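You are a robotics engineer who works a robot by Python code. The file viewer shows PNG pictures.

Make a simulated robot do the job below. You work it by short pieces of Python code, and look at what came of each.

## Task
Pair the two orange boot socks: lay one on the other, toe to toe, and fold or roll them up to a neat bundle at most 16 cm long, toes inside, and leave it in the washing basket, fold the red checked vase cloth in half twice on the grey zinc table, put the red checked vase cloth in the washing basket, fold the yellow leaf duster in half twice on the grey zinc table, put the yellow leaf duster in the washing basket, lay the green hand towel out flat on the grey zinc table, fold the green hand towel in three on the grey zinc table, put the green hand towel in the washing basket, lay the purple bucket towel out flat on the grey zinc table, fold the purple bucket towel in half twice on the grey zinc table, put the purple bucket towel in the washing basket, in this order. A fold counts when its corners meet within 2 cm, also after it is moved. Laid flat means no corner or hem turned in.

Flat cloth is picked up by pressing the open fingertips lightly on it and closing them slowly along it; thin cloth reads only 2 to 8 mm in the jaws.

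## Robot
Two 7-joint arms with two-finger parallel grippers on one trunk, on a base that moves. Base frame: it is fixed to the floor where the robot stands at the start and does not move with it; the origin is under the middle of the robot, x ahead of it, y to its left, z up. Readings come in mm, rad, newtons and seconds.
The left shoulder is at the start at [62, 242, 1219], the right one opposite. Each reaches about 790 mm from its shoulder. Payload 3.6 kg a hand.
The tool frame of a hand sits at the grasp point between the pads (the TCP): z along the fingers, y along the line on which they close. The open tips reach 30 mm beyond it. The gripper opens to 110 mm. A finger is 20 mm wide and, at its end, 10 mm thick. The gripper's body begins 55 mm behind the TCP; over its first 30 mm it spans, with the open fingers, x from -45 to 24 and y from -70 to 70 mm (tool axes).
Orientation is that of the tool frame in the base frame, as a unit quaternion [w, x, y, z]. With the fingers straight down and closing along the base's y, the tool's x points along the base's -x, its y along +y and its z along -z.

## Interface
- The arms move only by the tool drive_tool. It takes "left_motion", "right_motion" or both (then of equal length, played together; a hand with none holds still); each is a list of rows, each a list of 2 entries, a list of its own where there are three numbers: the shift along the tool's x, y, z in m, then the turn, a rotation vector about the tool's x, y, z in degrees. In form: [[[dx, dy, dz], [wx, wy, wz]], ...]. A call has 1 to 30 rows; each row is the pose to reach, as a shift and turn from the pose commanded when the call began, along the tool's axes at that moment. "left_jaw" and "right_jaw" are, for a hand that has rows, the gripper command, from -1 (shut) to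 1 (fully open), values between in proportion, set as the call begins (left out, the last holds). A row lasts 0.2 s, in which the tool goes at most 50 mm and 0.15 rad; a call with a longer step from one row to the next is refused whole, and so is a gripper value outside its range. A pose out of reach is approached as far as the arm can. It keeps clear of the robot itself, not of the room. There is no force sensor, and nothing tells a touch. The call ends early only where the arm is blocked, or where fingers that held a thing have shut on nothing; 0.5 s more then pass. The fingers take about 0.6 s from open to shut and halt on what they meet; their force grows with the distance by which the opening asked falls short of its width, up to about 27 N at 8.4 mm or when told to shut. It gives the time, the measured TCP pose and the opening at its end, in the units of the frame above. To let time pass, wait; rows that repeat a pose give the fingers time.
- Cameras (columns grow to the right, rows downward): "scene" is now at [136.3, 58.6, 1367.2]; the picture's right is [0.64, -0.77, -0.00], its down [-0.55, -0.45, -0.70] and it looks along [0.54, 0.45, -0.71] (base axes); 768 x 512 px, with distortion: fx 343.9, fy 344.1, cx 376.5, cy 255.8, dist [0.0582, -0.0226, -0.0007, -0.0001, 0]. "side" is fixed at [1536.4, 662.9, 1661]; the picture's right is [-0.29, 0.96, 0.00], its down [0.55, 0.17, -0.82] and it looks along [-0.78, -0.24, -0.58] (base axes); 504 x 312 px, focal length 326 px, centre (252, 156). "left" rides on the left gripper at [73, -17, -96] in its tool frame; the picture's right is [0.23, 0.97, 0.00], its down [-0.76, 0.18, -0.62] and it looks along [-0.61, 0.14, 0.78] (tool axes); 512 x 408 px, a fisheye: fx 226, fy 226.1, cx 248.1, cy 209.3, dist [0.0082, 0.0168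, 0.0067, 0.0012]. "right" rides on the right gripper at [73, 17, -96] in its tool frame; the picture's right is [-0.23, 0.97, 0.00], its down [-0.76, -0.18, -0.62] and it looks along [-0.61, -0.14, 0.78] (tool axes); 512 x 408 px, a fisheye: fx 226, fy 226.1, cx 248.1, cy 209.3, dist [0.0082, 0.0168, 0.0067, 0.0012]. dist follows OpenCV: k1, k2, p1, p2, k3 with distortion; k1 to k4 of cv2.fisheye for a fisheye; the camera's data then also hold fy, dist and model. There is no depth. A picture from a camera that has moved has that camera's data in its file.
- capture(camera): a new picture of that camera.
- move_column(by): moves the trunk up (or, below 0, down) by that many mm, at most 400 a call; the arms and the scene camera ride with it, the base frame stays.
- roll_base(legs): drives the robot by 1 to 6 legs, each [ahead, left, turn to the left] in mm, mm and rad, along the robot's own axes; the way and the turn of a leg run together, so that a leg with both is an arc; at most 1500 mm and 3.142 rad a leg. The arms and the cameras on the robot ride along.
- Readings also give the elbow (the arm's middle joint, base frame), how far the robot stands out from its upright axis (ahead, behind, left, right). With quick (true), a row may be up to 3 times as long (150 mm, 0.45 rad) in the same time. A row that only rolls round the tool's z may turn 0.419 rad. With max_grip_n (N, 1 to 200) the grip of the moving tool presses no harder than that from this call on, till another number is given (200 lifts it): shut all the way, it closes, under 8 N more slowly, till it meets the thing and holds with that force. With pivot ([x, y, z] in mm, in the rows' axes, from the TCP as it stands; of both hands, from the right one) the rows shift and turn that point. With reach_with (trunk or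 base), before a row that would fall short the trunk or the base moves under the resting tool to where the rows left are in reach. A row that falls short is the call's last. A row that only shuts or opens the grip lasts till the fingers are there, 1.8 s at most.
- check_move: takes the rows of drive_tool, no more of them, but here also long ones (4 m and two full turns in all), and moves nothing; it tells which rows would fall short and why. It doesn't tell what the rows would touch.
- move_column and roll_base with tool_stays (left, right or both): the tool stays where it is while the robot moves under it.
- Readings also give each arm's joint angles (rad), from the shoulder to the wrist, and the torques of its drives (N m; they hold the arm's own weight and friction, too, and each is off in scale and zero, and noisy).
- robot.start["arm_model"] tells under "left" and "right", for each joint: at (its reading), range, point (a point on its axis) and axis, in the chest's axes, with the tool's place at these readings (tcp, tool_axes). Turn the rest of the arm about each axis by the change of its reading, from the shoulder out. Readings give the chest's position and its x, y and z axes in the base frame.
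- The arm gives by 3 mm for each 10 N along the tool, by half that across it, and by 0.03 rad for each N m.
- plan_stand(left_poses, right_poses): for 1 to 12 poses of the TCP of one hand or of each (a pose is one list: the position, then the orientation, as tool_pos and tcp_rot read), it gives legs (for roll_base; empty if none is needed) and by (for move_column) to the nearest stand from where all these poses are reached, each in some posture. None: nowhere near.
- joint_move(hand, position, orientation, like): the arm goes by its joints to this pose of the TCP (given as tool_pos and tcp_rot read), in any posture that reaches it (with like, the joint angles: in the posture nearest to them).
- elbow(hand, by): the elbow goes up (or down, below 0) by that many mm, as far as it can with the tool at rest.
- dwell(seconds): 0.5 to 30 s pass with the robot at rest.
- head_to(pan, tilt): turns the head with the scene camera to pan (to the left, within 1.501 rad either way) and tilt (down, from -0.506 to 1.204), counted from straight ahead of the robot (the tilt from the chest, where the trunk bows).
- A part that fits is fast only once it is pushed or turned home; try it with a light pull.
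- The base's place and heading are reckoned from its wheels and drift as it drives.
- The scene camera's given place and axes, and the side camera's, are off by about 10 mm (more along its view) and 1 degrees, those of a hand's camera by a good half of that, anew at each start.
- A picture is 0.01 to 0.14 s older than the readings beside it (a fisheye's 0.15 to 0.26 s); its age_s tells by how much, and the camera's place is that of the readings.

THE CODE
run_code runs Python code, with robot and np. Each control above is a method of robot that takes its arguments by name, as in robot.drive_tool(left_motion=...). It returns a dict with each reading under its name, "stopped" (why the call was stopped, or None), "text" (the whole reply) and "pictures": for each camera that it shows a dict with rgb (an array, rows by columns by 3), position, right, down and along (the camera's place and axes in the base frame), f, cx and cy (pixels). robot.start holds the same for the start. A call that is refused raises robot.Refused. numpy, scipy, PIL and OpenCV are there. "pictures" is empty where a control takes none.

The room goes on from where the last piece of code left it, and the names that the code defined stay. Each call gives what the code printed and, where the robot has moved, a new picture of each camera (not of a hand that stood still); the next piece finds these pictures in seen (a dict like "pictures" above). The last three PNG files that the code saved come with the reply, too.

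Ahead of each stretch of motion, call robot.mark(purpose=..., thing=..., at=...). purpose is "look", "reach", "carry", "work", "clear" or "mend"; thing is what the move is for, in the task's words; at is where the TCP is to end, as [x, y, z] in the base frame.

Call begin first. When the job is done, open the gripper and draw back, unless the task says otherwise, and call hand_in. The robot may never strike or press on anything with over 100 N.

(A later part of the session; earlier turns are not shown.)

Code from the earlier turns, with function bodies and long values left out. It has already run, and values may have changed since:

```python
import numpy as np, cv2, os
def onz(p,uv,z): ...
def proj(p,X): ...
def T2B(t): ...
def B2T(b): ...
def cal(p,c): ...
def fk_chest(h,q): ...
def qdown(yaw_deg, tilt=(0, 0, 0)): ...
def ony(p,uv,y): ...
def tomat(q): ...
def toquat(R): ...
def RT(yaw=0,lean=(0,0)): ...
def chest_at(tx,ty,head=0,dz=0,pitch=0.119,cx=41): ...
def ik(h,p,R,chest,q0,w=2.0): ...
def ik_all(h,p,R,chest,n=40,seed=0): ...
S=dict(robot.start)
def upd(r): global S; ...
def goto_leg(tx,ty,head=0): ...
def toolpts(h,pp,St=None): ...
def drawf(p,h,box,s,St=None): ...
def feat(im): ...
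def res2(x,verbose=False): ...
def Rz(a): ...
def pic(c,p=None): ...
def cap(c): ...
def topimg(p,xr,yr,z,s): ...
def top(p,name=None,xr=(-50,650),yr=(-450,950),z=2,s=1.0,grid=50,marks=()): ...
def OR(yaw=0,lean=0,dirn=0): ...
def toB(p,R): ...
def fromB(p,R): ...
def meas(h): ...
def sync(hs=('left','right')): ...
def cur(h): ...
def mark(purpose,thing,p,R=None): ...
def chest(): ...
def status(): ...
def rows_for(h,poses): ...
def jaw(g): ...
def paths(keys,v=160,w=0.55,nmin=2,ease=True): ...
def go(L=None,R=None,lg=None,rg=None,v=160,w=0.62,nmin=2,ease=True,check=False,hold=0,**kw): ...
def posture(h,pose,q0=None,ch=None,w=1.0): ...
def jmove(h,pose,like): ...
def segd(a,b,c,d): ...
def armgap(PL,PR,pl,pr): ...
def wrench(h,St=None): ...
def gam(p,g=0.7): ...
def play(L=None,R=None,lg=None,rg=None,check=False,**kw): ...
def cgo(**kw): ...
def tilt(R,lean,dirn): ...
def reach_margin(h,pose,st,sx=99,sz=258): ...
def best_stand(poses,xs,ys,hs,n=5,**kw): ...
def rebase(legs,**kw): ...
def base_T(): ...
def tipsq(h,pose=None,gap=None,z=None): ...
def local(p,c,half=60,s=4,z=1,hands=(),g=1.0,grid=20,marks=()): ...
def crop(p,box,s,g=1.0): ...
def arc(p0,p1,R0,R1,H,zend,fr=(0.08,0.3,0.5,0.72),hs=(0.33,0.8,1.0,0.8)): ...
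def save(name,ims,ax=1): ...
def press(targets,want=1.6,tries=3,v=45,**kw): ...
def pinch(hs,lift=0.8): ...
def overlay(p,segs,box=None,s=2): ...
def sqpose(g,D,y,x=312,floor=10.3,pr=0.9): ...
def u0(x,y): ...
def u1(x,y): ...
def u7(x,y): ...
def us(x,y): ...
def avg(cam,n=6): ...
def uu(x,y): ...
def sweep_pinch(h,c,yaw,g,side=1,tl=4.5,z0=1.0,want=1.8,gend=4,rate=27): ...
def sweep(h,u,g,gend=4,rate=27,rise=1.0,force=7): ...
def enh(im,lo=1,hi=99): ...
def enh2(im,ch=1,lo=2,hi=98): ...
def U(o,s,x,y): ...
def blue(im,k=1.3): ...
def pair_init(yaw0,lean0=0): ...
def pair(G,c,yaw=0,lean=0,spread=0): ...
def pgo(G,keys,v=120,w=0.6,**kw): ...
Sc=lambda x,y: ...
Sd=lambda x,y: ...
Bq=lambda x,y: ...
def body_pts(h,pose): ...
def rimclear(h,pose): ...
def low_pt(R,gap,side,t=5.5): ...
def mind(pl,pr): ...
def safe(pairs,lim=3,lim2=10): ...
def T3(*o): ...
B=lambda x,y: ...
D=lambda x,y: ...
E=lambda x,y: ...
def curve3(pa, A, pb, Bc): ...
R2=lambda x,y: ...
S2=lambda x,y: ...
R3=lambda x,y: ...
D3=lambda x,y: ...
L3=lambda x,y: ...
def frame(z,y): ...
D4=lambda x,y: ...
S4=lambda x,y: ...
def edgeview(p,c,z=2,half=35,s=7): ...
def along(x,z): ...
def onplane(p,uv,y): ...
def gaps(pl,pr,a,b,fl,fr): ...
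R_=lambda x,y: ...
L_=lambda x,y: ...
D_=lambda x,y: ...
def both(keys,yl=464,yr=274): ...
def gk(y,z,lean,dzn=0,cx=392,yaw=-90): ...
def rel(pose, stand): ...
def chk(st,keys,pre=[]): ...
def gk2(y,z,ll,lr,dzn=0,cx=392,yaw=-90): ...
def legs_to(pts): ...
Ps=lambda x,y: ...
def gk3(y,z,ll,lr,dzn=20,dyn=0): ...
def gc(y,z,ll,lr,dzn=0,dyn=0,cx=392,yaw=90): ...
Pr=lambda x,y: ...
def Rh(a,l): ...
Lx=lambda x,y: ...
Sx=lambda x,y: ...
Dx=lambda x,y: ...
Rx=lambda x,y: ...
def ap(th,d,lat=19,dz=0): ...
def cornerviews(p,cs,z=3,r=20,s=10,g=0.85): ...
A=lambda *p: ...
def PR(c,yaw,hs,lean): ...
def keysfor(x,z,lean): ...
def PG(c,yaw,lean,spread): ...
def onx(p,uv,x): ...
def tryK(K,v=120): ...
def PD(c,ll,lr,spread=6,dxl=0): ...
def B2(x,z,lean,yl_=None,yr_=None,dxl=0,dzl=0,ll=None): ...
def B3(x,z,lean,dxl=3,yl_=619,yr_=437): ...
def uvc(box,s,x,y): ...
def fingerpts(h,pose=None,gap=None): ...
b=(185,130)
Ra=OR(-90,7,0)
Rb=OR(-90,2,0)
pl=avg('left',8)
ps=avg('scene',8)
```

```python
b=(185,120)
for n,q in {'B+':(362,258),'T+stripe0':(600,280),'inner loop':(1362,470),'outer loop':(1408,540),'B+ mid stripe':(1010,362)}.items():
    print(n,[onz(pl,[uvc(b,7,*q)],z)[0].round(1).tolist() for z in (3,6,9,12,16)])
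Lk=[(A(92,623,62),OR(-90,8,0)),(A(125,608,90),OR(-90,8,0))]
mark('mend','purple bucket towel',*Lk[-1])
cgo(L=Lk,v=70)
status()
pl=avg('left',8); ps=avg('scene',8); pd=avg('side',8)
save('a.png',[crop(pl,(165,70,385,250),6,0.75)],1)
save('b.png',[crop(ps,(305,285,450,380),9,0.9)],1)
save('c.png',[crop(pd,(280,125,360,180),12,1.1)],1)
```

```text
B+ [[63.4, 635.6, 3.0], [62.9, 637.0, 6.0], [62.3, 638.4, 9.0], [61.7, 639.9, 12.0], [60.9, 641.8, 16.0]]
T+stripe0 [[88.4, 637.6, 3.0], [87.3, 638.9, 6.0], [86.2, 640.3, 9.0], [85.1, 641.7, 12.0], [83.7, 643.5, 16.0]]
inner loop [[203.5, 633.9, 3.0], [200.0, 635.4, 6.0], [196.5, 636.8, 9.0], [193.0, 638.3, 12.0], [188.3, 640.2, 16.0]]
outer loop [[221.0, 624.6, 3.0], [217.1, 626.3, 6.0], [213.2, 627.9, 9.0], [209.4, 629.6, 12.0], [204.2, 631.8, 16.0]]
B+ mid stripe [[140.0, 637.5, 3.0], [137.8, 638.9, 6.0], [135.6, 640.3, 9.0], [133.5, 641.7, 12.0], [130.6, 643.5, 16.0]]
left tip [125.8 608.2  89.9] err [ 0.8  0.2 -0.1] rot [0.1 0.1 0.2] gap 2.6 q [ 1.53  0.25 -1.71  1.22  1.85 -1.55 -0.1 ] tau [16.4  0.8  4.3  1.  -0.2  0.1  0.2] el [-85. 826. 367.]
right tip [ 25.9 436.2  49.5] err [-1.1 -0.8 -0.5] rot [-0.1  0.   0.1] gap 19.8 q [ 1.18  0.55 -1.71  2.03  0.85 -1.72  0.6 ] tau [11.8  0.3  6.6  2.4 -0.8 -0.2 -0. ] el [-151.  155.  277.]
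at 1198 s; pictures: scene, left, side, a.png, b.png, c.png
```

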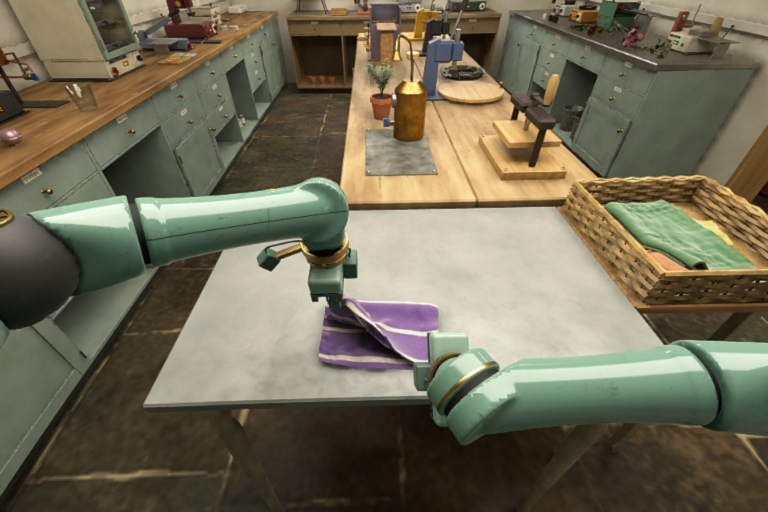

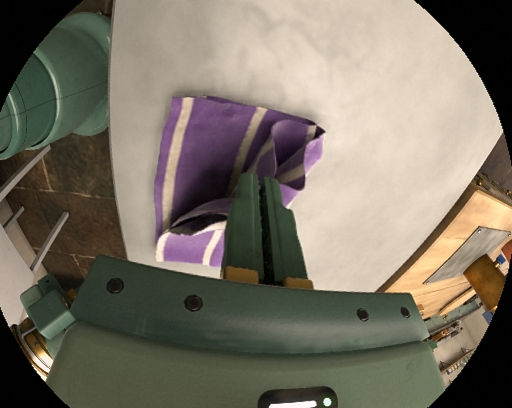

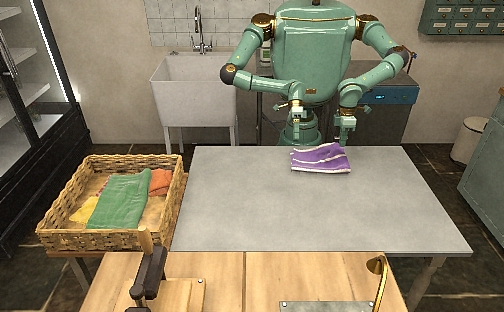

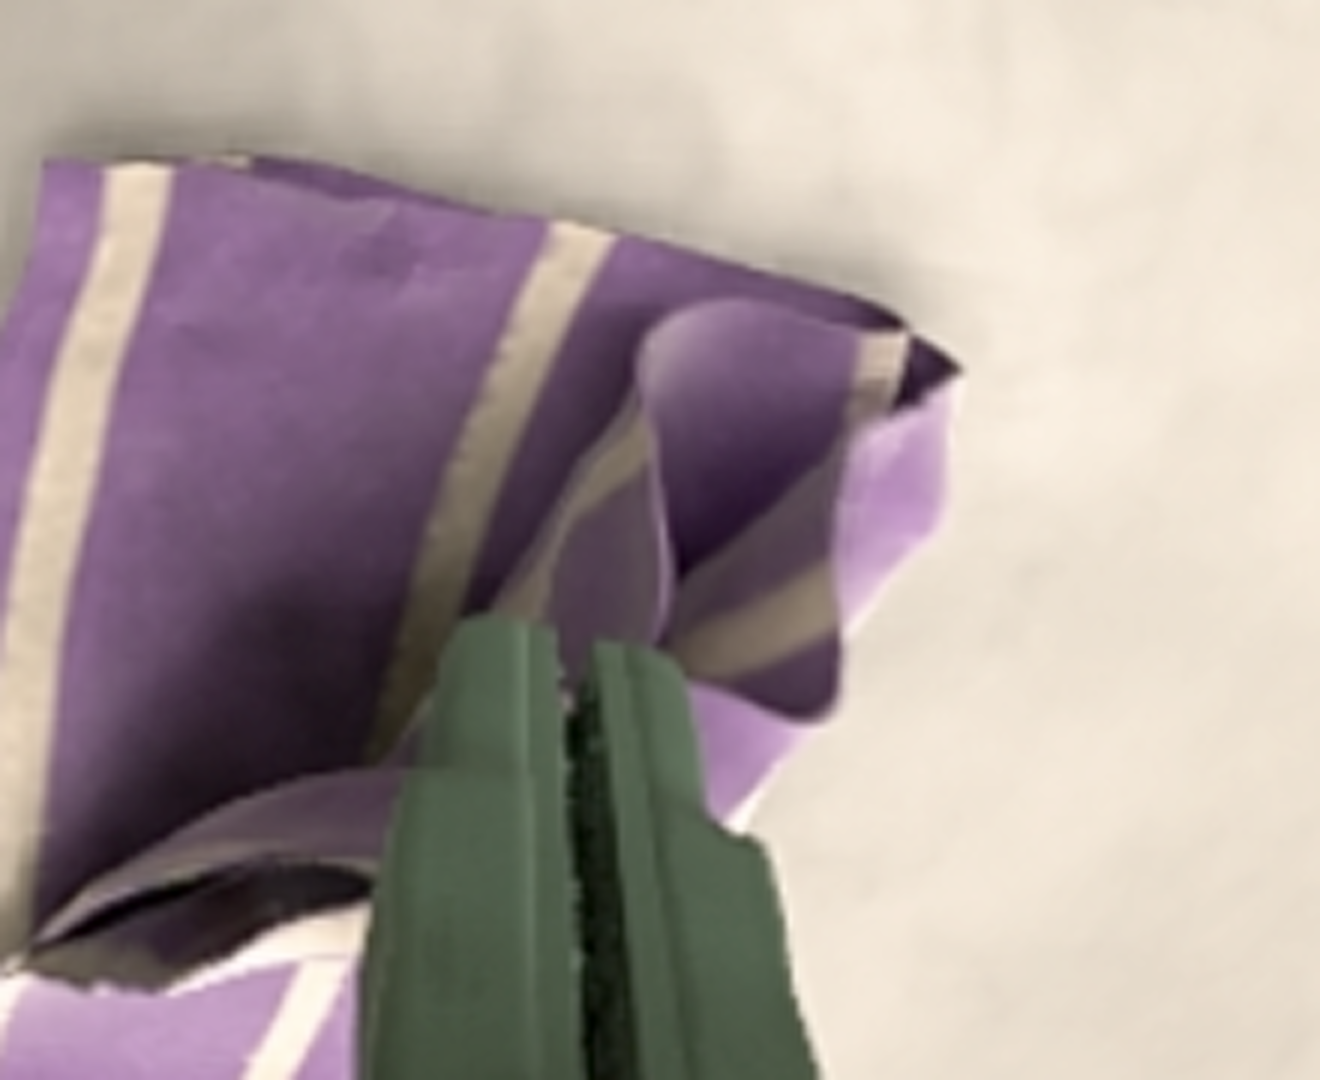

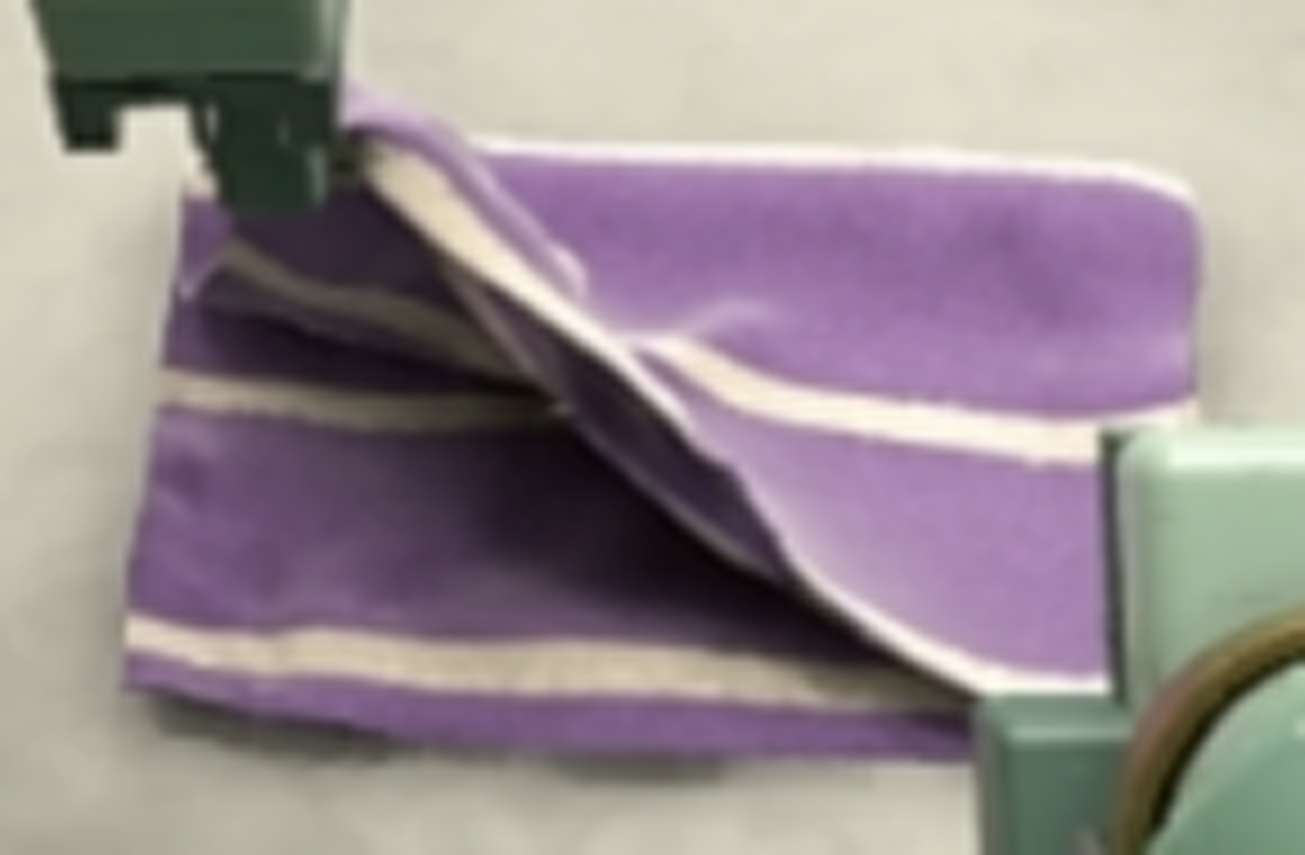

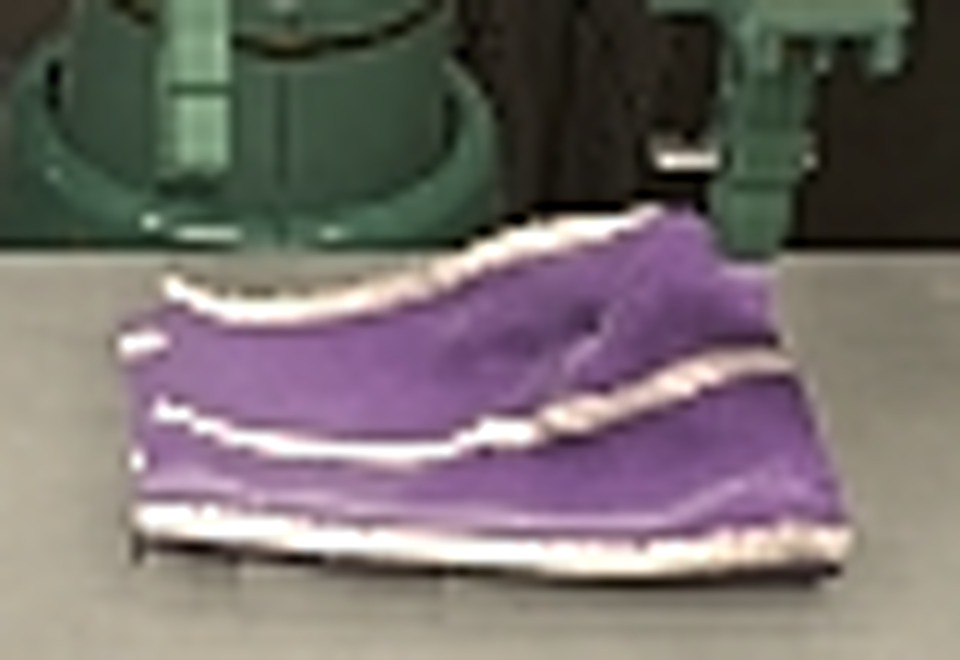

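```python
b=(165,70)
for n,q in {'B+':(45,160),'B+stripe0':(108,165),'T+stripe0':(195,158),'T+stripe1':(248,158),'B+ mid stripe':(555,222),'inner loop':(905,330),'outer loop':(962,372)}.items():
    print(n,[onz(pl,[uvc(b,6,*q)],z)[0].round(1).tolist() for z in (3,6,9,12,16,22)])
pr=avg('right',8)
save('a.png',[top(ps,xr=(20,240),yr=(390,660),z=4,s=4,grid=10)],1)
save('b.png',[crop(pr,(130,75,310,255),6,0.85)],1)
save('c.png',[top(pl,xr=(20,240),yr=(400,670),z=4,s=4,grid=10)],1)
```

```text
B+ [[58.7, 636.1, 3.0], [59.1, 636.8, 6.0], [59.6, 637.5, 9.0], [60.0, 638.1, 12.0], [60.6, 639.0, 16.0], [61.5, 640.4, 22.0]]
B+stripe0 [[68.0, 636.5, 3.0], [68.3, 637.1, 6.0], [68.6, 637.8, 9.0], [68.9, 638.5, 12.0], [69.4, 639.4, 16.0], [70.0, 640.7, 22.0]]
T+stripe0 [[80.4, 639.2, 3.0], [80.6, 639.9, 6.0], [80.7, 640.5, 9.0], [80.8, 641.1, 12.0], [81.0, 641.9, 16.0], [81.2, 643.2, 22.0]]
T+stripe1 [[88.0, 640.4, 3.0], [88.0, 641.0, 6.0], [88.0, 641.6, 9.0], [88.1, 642.2, 12.0], [88.1, 643.0, 16.0], [88.1, 644.2, 22.0]]
B+ mid stripe [[134.5, 639.3, 3.0], [133.8, 639.9, 6.0], [133.1, 640.5, 9.0], [132.5, 641.2, 12.0], [131.6, 642.0, 16.0], [130.2, 643.3, 22.0]]
inner loop [[195.9, 636.3, 3.0], [194.3, 636.9, 6.0], [192.7, 637.6, 9.0], [191.1, 638.3, 12.0], [189.0, 639.2, 16.0], [185.8, 640.5, 22.0]]
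outer loop [[209.1, 632.0, 3.0], [207.3, 632.7, 6.0], [205.5, 633.5, 9.0], [203.7, 634.2, 12.0], [201.3, 635.2, 16.0], [197.7, 636.7, 22.0]]
at 1198 s; pictures: a.png, b.png, c.png
```

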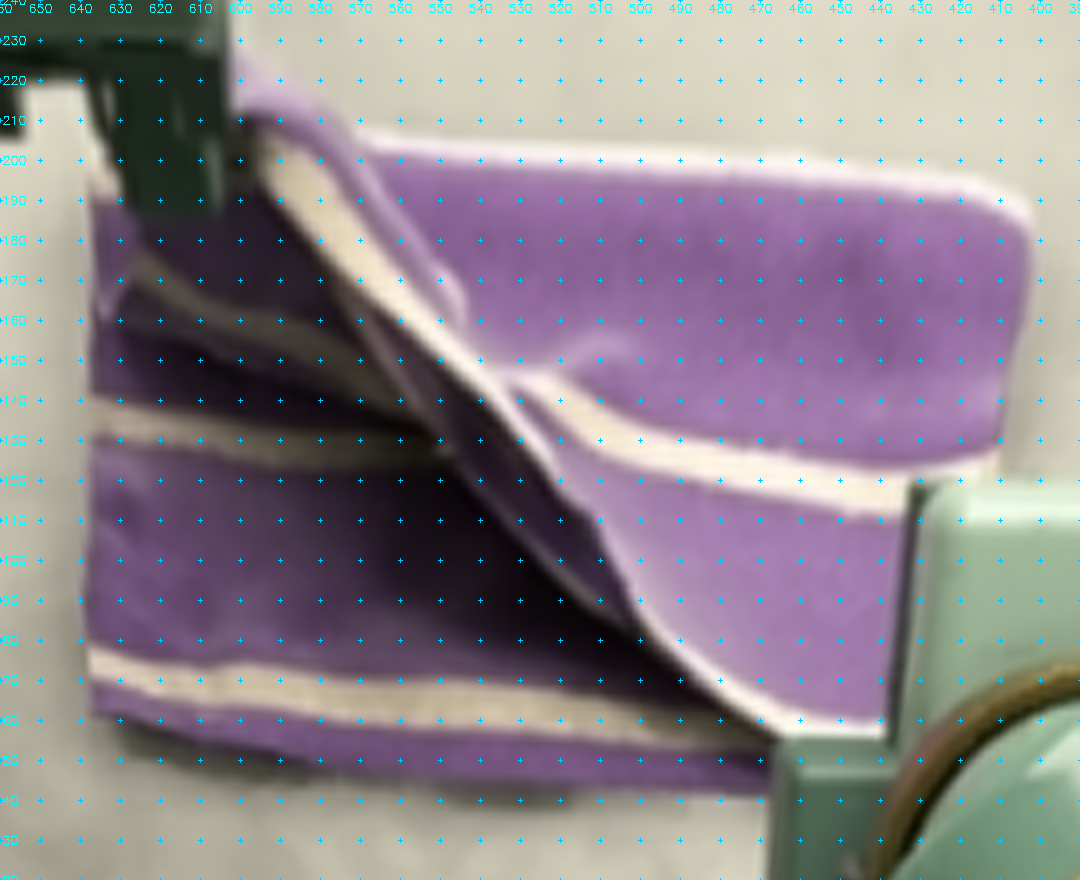

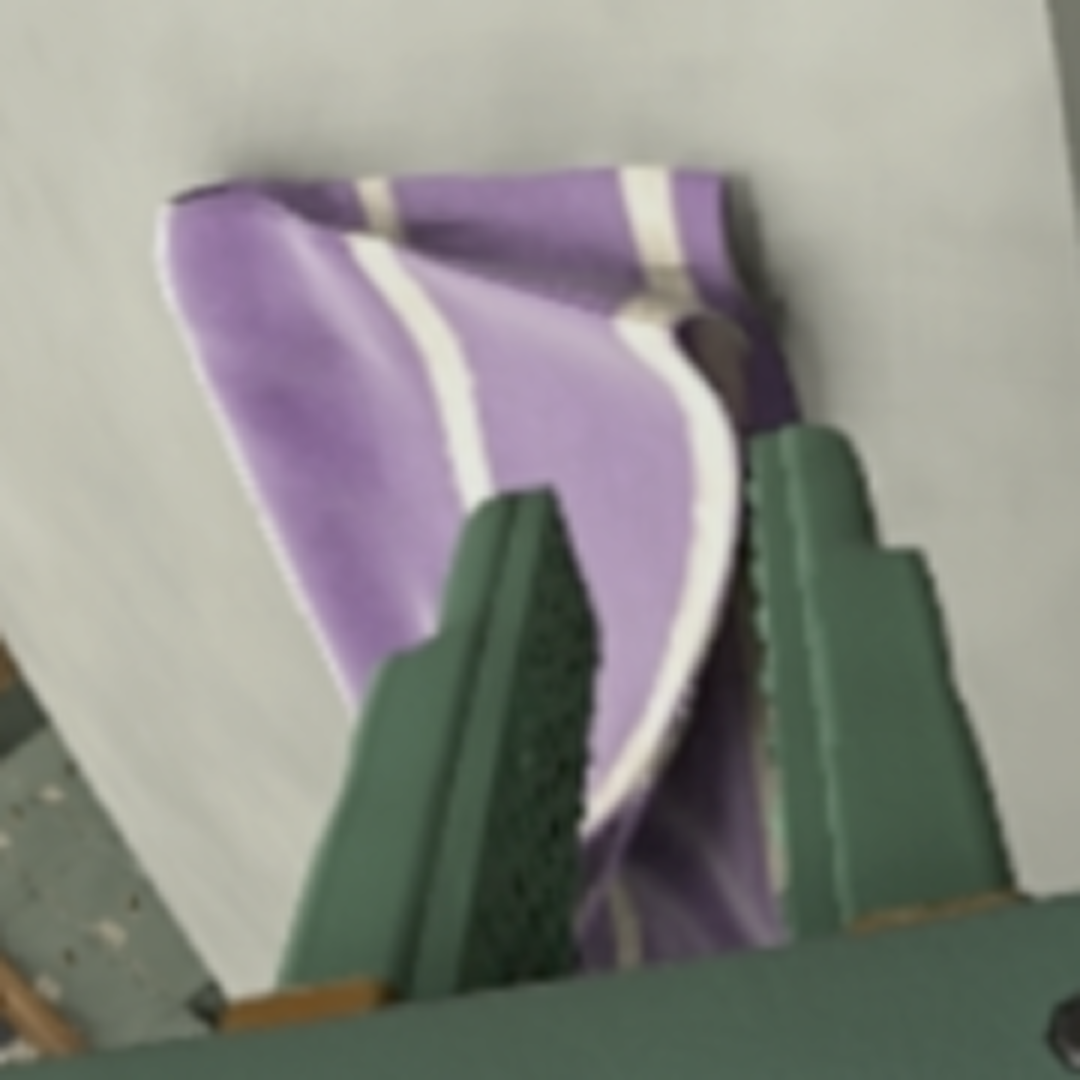

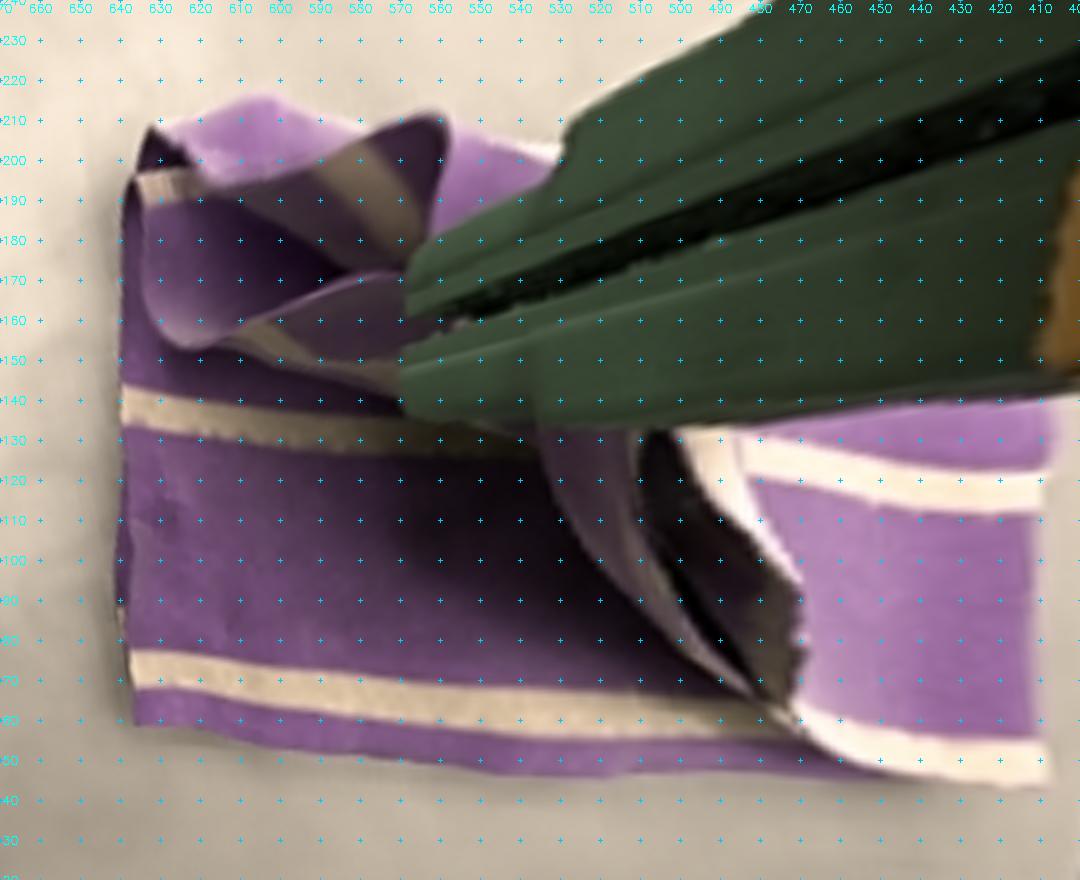

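```python
b=(130,75)
pd=avg('side',12)
print('apex stripe inner',T3((pr,uvc(b,6,618,322)),(pd,uvc((280,125),12,168,287))))
for n,q in {'apex hem':(678,332),'apex inner':(618,322),'low corner':(720,178),'T hem a':(735,430),'T hem b':(735,560),'T hem c':(690,700),'B hem a':(745,345)}.items():
    print(n,[onz(pr,[uvc(b,6,*q)],z)[0].round(1).tolist() for z in (5,10,15,20,26,32)])
save('a.png',[crop(pl,(145,195,245,275),12,0.8)],1)
print(pl['position'],pr['position'])
```

```text
apex stripe inner (array([ 57.6, 426.1,  19.5]), array([2.6, 2.6]))
apex hem [[61.4, 431.1, 5.0], [56.3, 428.7, 10.0], [51.2, 426.4, 15.0], [46.1, 424.1, 20.0], [40.1, 421.3, 26.0], [34.0, 418.5, 32.0]]
apex inner [[72.9, 429.9, 5.0], [67.4, 427.6, 10.0], [61.9, 425.4, 15.0], [56.4, 423.1, 20.0], [49.7, 420.4, 26.0], [43.1, 417.6, 32.0]]
low corner [[47.1, 408.5, 5.0], [42.6, 407.1, 10.0], [38.0, 405.6, 15.0], [33.5, 404.2, 20.0], [28.1, 402.4, 26.0], [22.6, 400.7, 32.0]]
T hem a [[55.1, 446.0, 5.0], [50.2, 443.1, 10.0], [45.4, 440.2, 15.0], [40.5, 437.3, 20.0], [34.7, 433.8, 26.0], [28.9, 430.3, 32.0]]
T hem b [[61.4, 468.9, 5.0], [56.4, 465.1, 10.0], [51.3, 461.3, 15.0], [46.2, 457.5, 20.0], [40.1, 453.0, 26.0], [34.0, 448.4, 32.0]]
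T hem c [[80.7, 500.9, 5.0], [74.8, 495.9, 10.0], [69.0, 490.9, 15.0], [63.2, 485.9, 20.0], [56.2, 479.8, 26.0], [49.2, 473.8, 32.0]]
B hem a [[49.5, 432.4, 5.0], [44.9, 430.0, 10.0], [40.3, 427.6, 15.0], [35.6, 425.3, 20.0], [30.1, 422.4, 26.0], [24.5, 419.6, 32.0]]
[ 88.87263371 681.31329354 204.36069267] [-70.2907715  370.85124927 134.57575865]
at 1198 s; pictures: a.png
```

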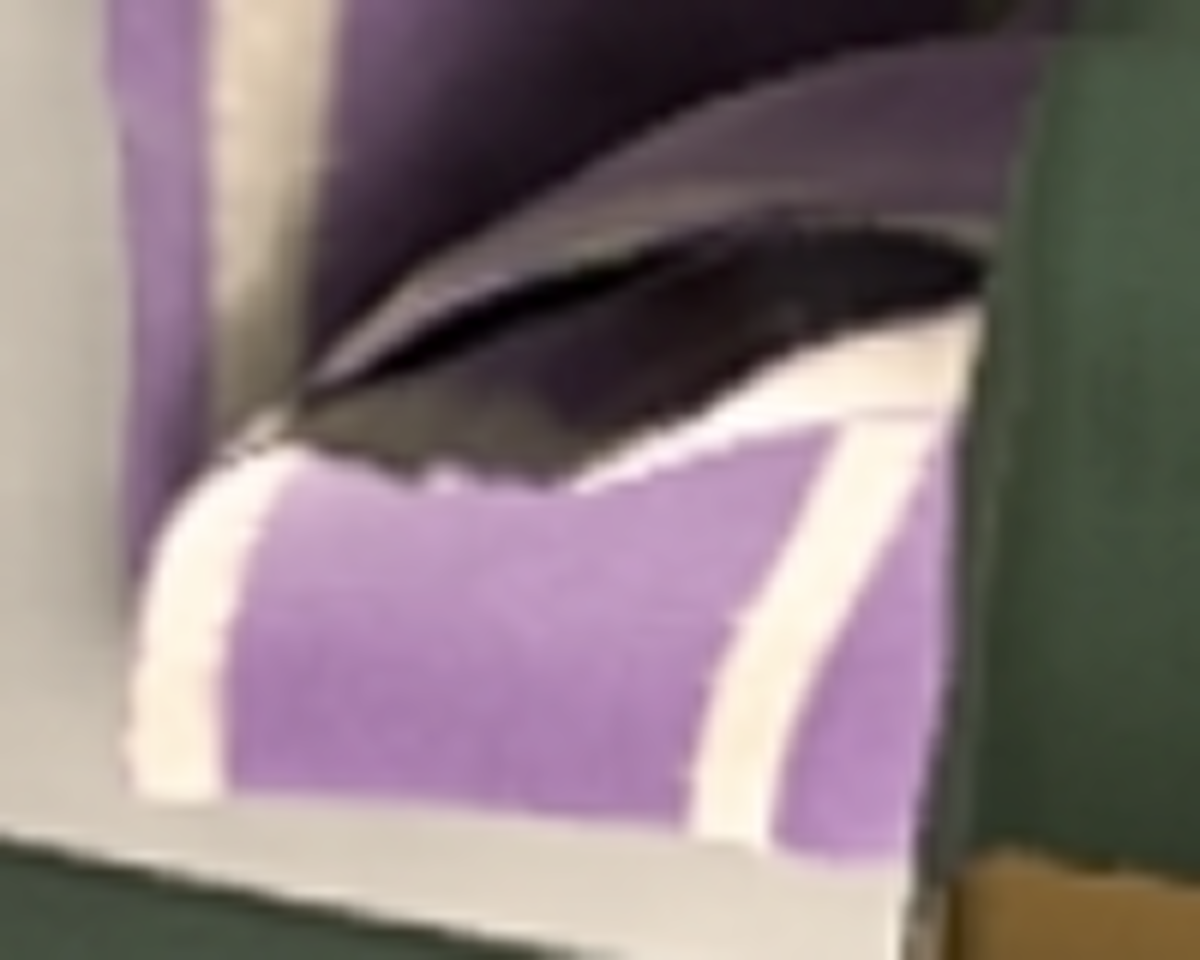

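```python
def curve3(pa,uva,pb,uvb,zs=np.arange(3,100,0.5)):
    uvb=np.array(uvb); t=np.linspace(0,len(uvb)-1,300); cb=np.c_[np.interp(t,np.arange(len(uvb)),uvb[:,0]),np.interp(t,np.arange(len(uvb)),uvb[:,1])]
    out=[]
    for q in uva:
        X=np.array([onz(pa,[q],z)[0] for z in zs]); u=proj(pb,X)
        d=np.min(np.linalg.norm(u[:,None]-cb[None],axis=2),1); i=np.argmin(d); out.append(np.r_[X[i],d[i]].round(1))
    return np.array(out)
bl=(145,195); bs=(305,285)
Bl=[uvc(bl,12,*q) for q in [(230,460),(300,410),(420,330),(560,270),(700,232),(850,225),(985,255)]]
Tl=[uvc(bl,12,*q) for q in [(130,740),(150,540),(230,465),(300,445),(420,490),(560,490),(700,415),(850,350),(985,305)]]
Bs=[uvc(bs,9,*q) for q in [(790,595),(700,545),(610,470),(530,370),(450,275)]]
Ts=[uvc(bs,9,*q) for q in [(980,697),(900,668),(800,580),(735,475),(640,370),(520,285),(400,195)]]
print(curve3(ps,Bs,pl,Bl)); print(curve3(ps,Ts,pl,Tl))
Ul=[uvc(bl,12,*q) for q in [(300,395),(420,270),(560,185),(720,105),(900,55),(1040,35)]]
print(ps['position'])
```

```text
[[ 60.2 503.6  33.    2.9]
 [ 61.5 521.2  48.    4.9]
 [ 65.7 538.3  66.5   3. ]
 [ 94.3 553.9  60.5   0. ]
 [107.9 569.6  73.5   0.2]]
[[ 52.6 465.7   8.5   0. ]
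 [ 56.8 481.4  12.5   2.8]
 [ 62.2 501.6  35.    0.1]
 [ 60.  514.8  72.    0.1]
 [ 92.2 532.1  62.5   0.1]
 [104.6 555.6  74.    0.2]
 [114.1 578.8  90.5   0.5]]
[-292.53379935  535.54437667  554.55020693]
at 1198 s; pictures: none, as the robot has not moved
```

```python
Rr=OR(90,-5,0)
Rk=[(A(42,432,50),OR(90,16,0)),(A(54,429,32),Rr)]
mark('mend','purple bucket towel',A(54,428,10),Rr)
pr0=pr
cgo(R=Rk,rg=30,v=110)
status()
pr=avg('right',8)
save('a.png',[crop(pr,(180,120,340,250),9,0.85)],1)
```

```text
left tip [125.7 608.4  89.9] err [ 0.7  0.4 -0.1] rot [0.1 0.1 0.2] gap 2.6 q [ 1.53  0.25 -1.71  1.22  1.85 -1.54 -0.1 ] tau [15.6  0.5  4.3  0.8 -0.1  0.1  0.1] el [-85. 826. 367.]
right tip [ 53.3 428.   31.4] err [-0.7 -1.  -0.6] rot [ 0.1  0.1 -0.1] gap 29.6 q [ 1.32  0.35 -1.56  1.3   1.9  -1.73 -0.08] tau [15.5 -0.2  7.   1.1 -0.2  0.1  0. ] el [-112.  212.  311.]
at 1200 s; pictures: scene, right, side, a.png
```

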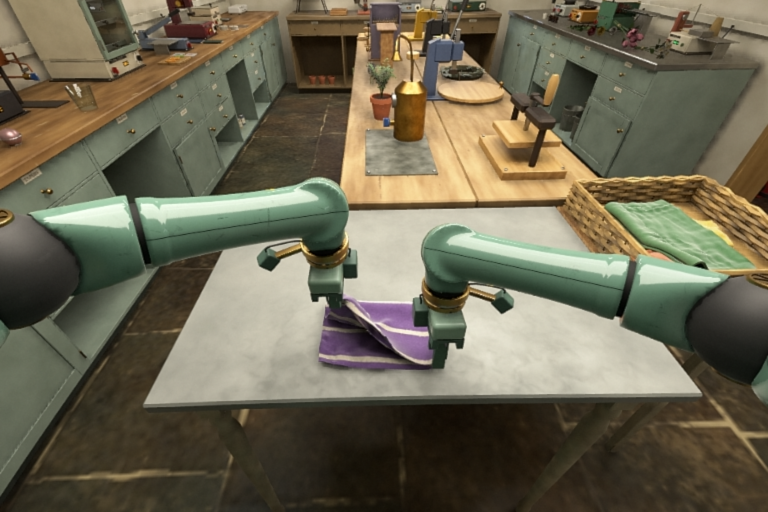

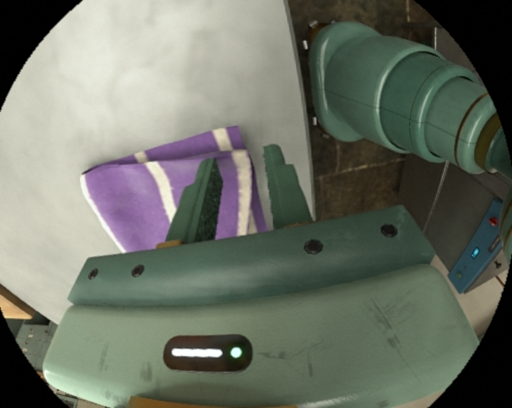

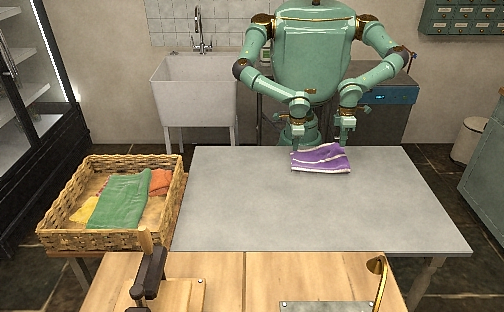

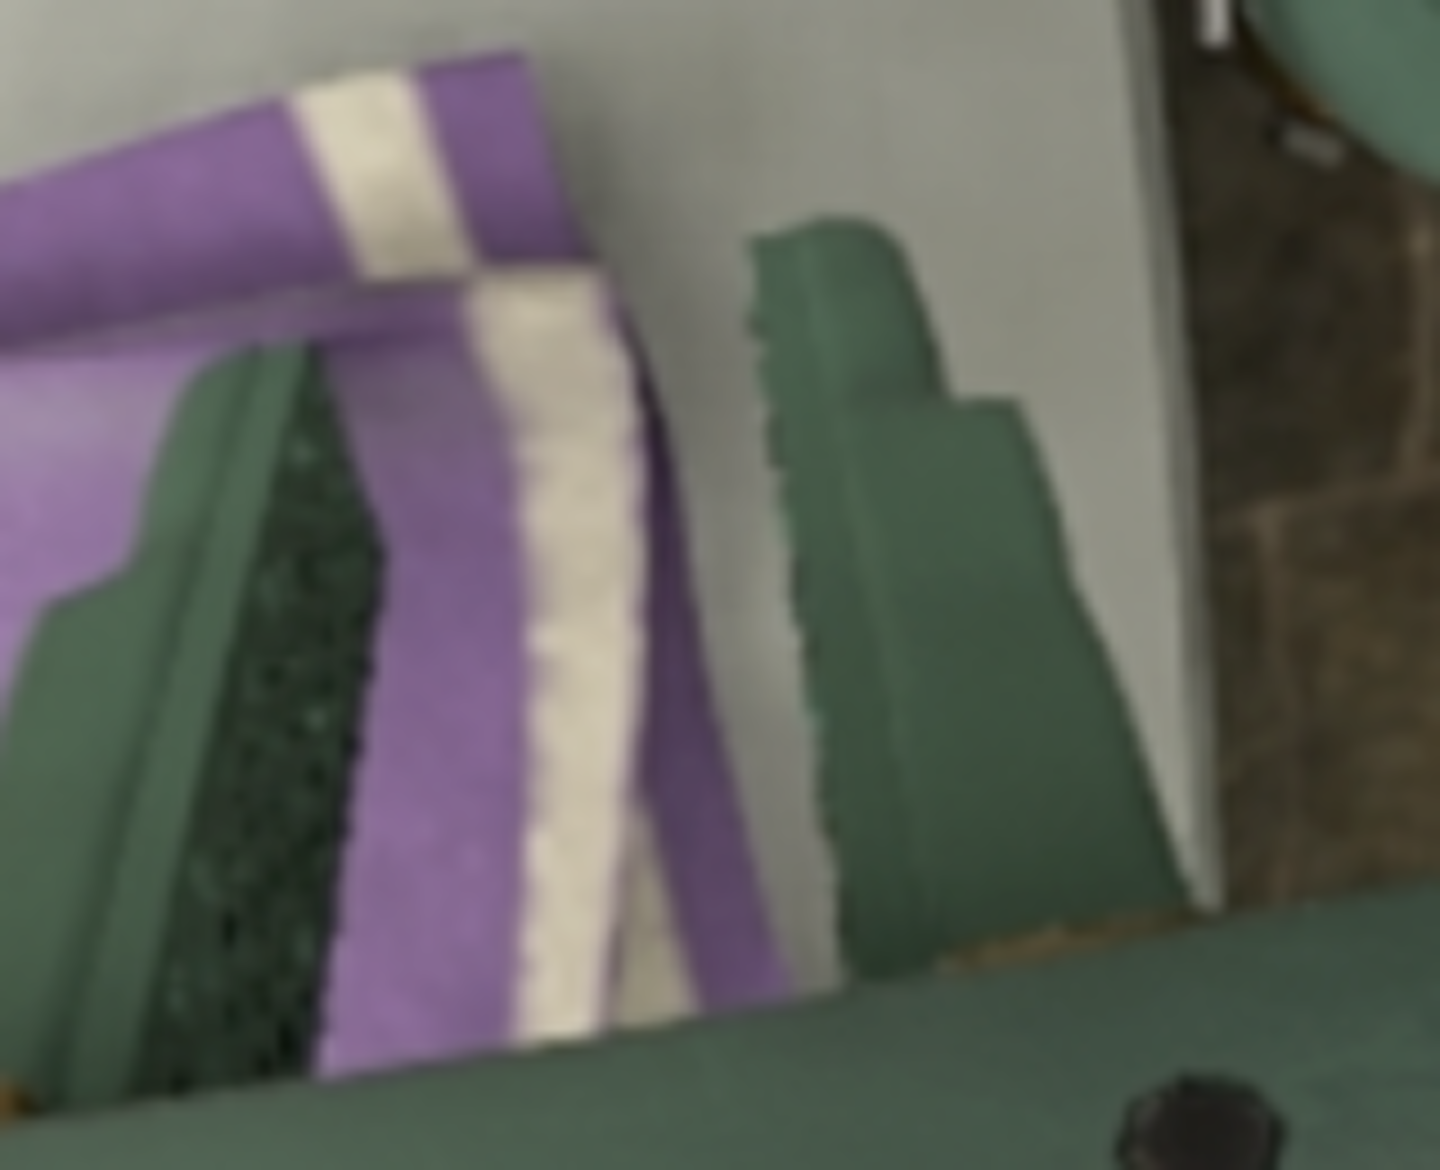

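```python
b0=(130,75); b1=(180,120)
print('low corner',T3((pr0,uvc(b0,6,720,178)),(pr,uvc(b1,9,522,52))))
print('low stripe',T3((pr0,uvc(b0,6,620,168)),(pr,uvc(b1,9,285,95))))
print('apex inner',T3((pr0,uvc(b0,6,618,322)),(pr,uvc(b1,9,470,320))))
Th0=[uvc(b0,6,*q) for q in [(678,332),(705,375),(735,430),(738,500),(730,580),(690,700),(640,790)]]
Th1=[uvc(b1,9,*q) for q in [(607,300),(635,370),(645,480),(645,640),(635,790),(605,1020)]]
print(curve3(pr,Th1,pr0,Th0))
Lh0=[uvc(b0,6,*q) for q in [(720,178),(725,240),(745,295),(775,345),(800,425)]]
Lh1=[uvc(b1,9,*q) for q in [(522,52),(550,160),(590,255),(650,370),(675,470)]]
print(curve3(pr,Lh1,pr0,Lh0))
Bh0=[uvc(b0,6,*q) for q in [(680,320),(705,315),(735,335),(748,380),(750,430)]]
print([onz(pr0,[q],z)[0].round(1).tolist() for q in Bh0[1:4] for z in (8,11)])
F=fingerpts('right'); uv=proj(pr,F); print(F.round(1)); print(((uv+.5-b1)*9).round())
```

```text
low corner (array([ 49.1, 409.3,   2.8]), array([0.1, 0.1]))
low stripe (array([ 68.3, 407.8,   1.3]), array([0.3, 0.3]))
apex inner (array([ 57.7, 423.8,  18.8]), array([0.2, 0.2]))
[[ 47.4 425.4  18.5   0. ]
 [ 46.7 432.7  16.5   0.2]
 [ 48.2 444.5  13.    0.1]
 [ 51.6 459.2  14.    0.2]
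 [ 55.8 471.7  18.    0.2]
 [ 63.6 489.5  27.    0.2]]
[[ 49.1 409.4   3.    0.2]
 [ 49.2 418.4   4.5   0.2]
 [ 48.  427.7   3.5   0.2]
 [ 45.6 439.7   3.    0.3]
 [ 45.6 449.5   3.5   5. ]]
[[52.6, 426.9, 8.0], [49.7, 425.6, 11.0], [48.1, 429.6, 8.0], [45.3, 428.2, 11.0], [47.6, 436.2, 8.0], [44.8, 434.6, 11.0]]
[[ 68.1 438.   30.1]
 [ 68.1 418.   30.1]
 [ 78.1 438.   29.2]
 [ 78.  418.   29.2]
 [ 38.6 438.   32.7]
 [ 38.6 418.   32.7]
 [ 28.7 438.1  33.6]
 [ 28.6 418.1  33.6]]
[[390. 583.]
 [309. 348.]
 [264. 610.]
 [175. 381.]
 [782. 504.]
 [727. 256.]
 [917. 478.]
 [872. 228.]]
at 1200 s; pictures: none, as the robot has not moved
```

```python
Rr=OR(90,-1,0)
go(R=[(A(54.5,432,7.6),Rr)],v=45)
print(meas('right')[0].round(1))
play(R=[(A(57.5,432,7.6),Rr),(A(60.5,432,7.7),Rr),(A(62,432,7.9),Rr)],rg=15,max_grip_n=7)
status()
pr=avg('right',8)
save('a.png',[crop(pr,(180,120,320,230),10,0.8)],1)
```

```text
[ 53.7 431.1   7.1]
left tip [125.7 608.6  89.8] err [ 0.7  0.6 -0.2] rot [0.1 0.1 0.2] gap 2.6 q [ 1.53  0.25 -1.71  1.22  1.85 -1.54 -0.1 ] tau [15.9  0.2  4.2  0.6 -0.1  0.   0.1] el [-85. 826. 367.]
right tip [ 61.4 431.1   7.2] err [-0.6 -0.9 -0.7] rot [ 0.   0.1 -0.2] gap 14.8 q [ 1.27  0.34 -1.56  1.29  1.76 -1.64 -0.11] tau [15.3  0.1  6.5  1.4 -0.1  0.   0. ] el [-116.  216.  296.]
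at 1203 s; pictures: scene, right, side, a.png
```

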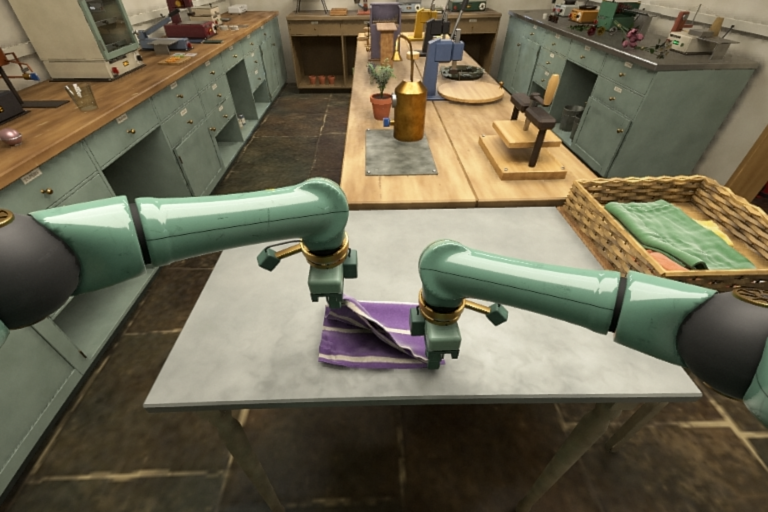

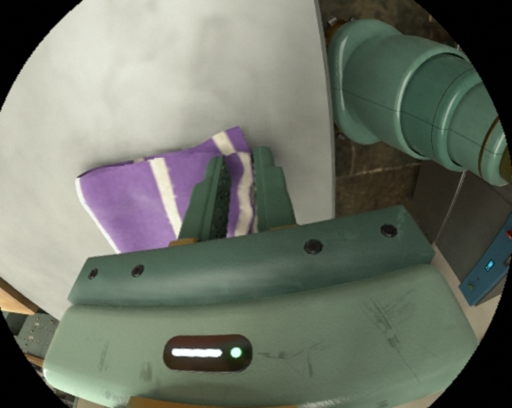

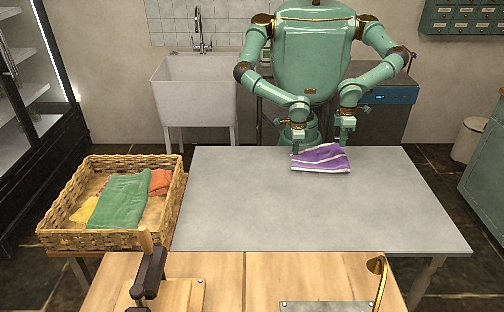

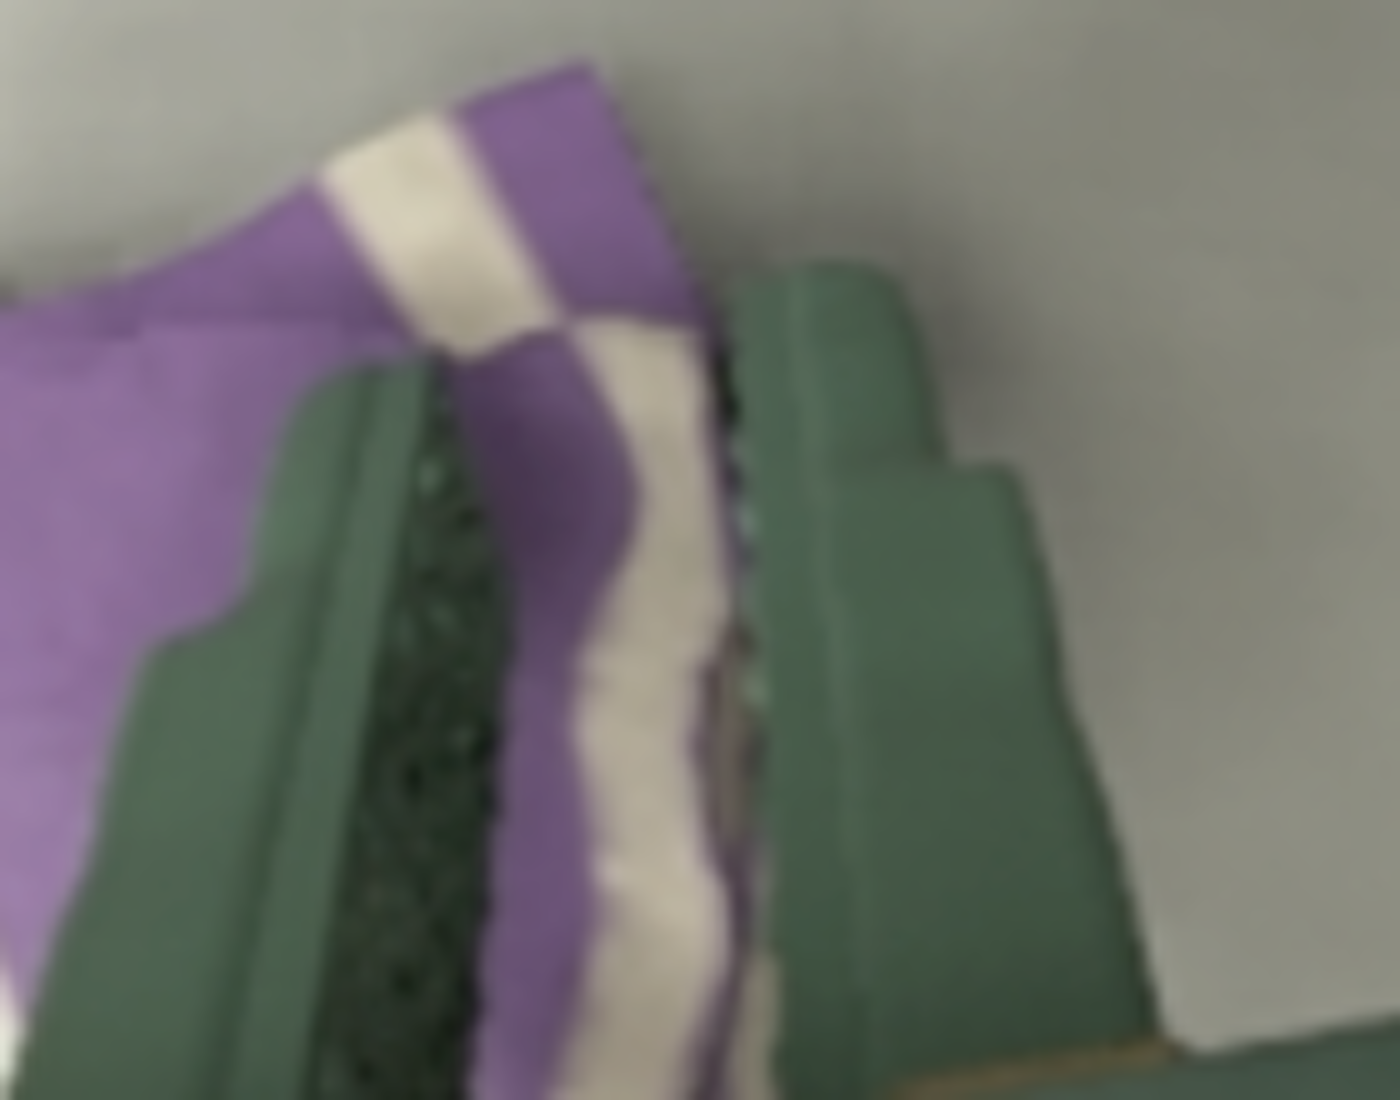

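```python
b=(180,120)
for n,q in {'low corner':(590,65),'low stripe':(315,178),'top corner':(700,325)}.items():
    print(n,[onz(pr,[uvc(b,10,*q)],z)[0].round(1).tolist() for z in (3,6,10,15,20)])
ps=avg('scene',8); pl=avg('left',6)
save('a.png',[top(ps,xr=(20,240),yr=(380,660),z=4,s=4,grid=10)],1)
save('b.png',[top(pr,xr=(20,240),yr=(380,520),z=4,s=4,grid=10),top(pr0,xr=(20,240),yr=(380,520),z=4,s=4,grid=10)],1)
```

```text
low corner [[56.2, 405.5, 3.0], [55.9, 404.6, 6.0], [55.6, 403.4, 10.0], [55.1, 401.9, 15.0], [54.7, 400.3, 20.0]]
low stripe [[74.3, 408.3, 3.0], [73.7, 407.3, 6.0], [72.7, 406.0, 10.0], [71.6, 404.4, 15.0], [70.4, 402.8, 20.0]]
top corner [[53.7, 424.0, 3.0], [53.5, 422.6, 6.0], [53.2, 420.9, 10.0], [52.8, 418.6, 15.0], [52.5, 416.4, 20.0]]
at 1203 s; pictures: a.png, b.png
```

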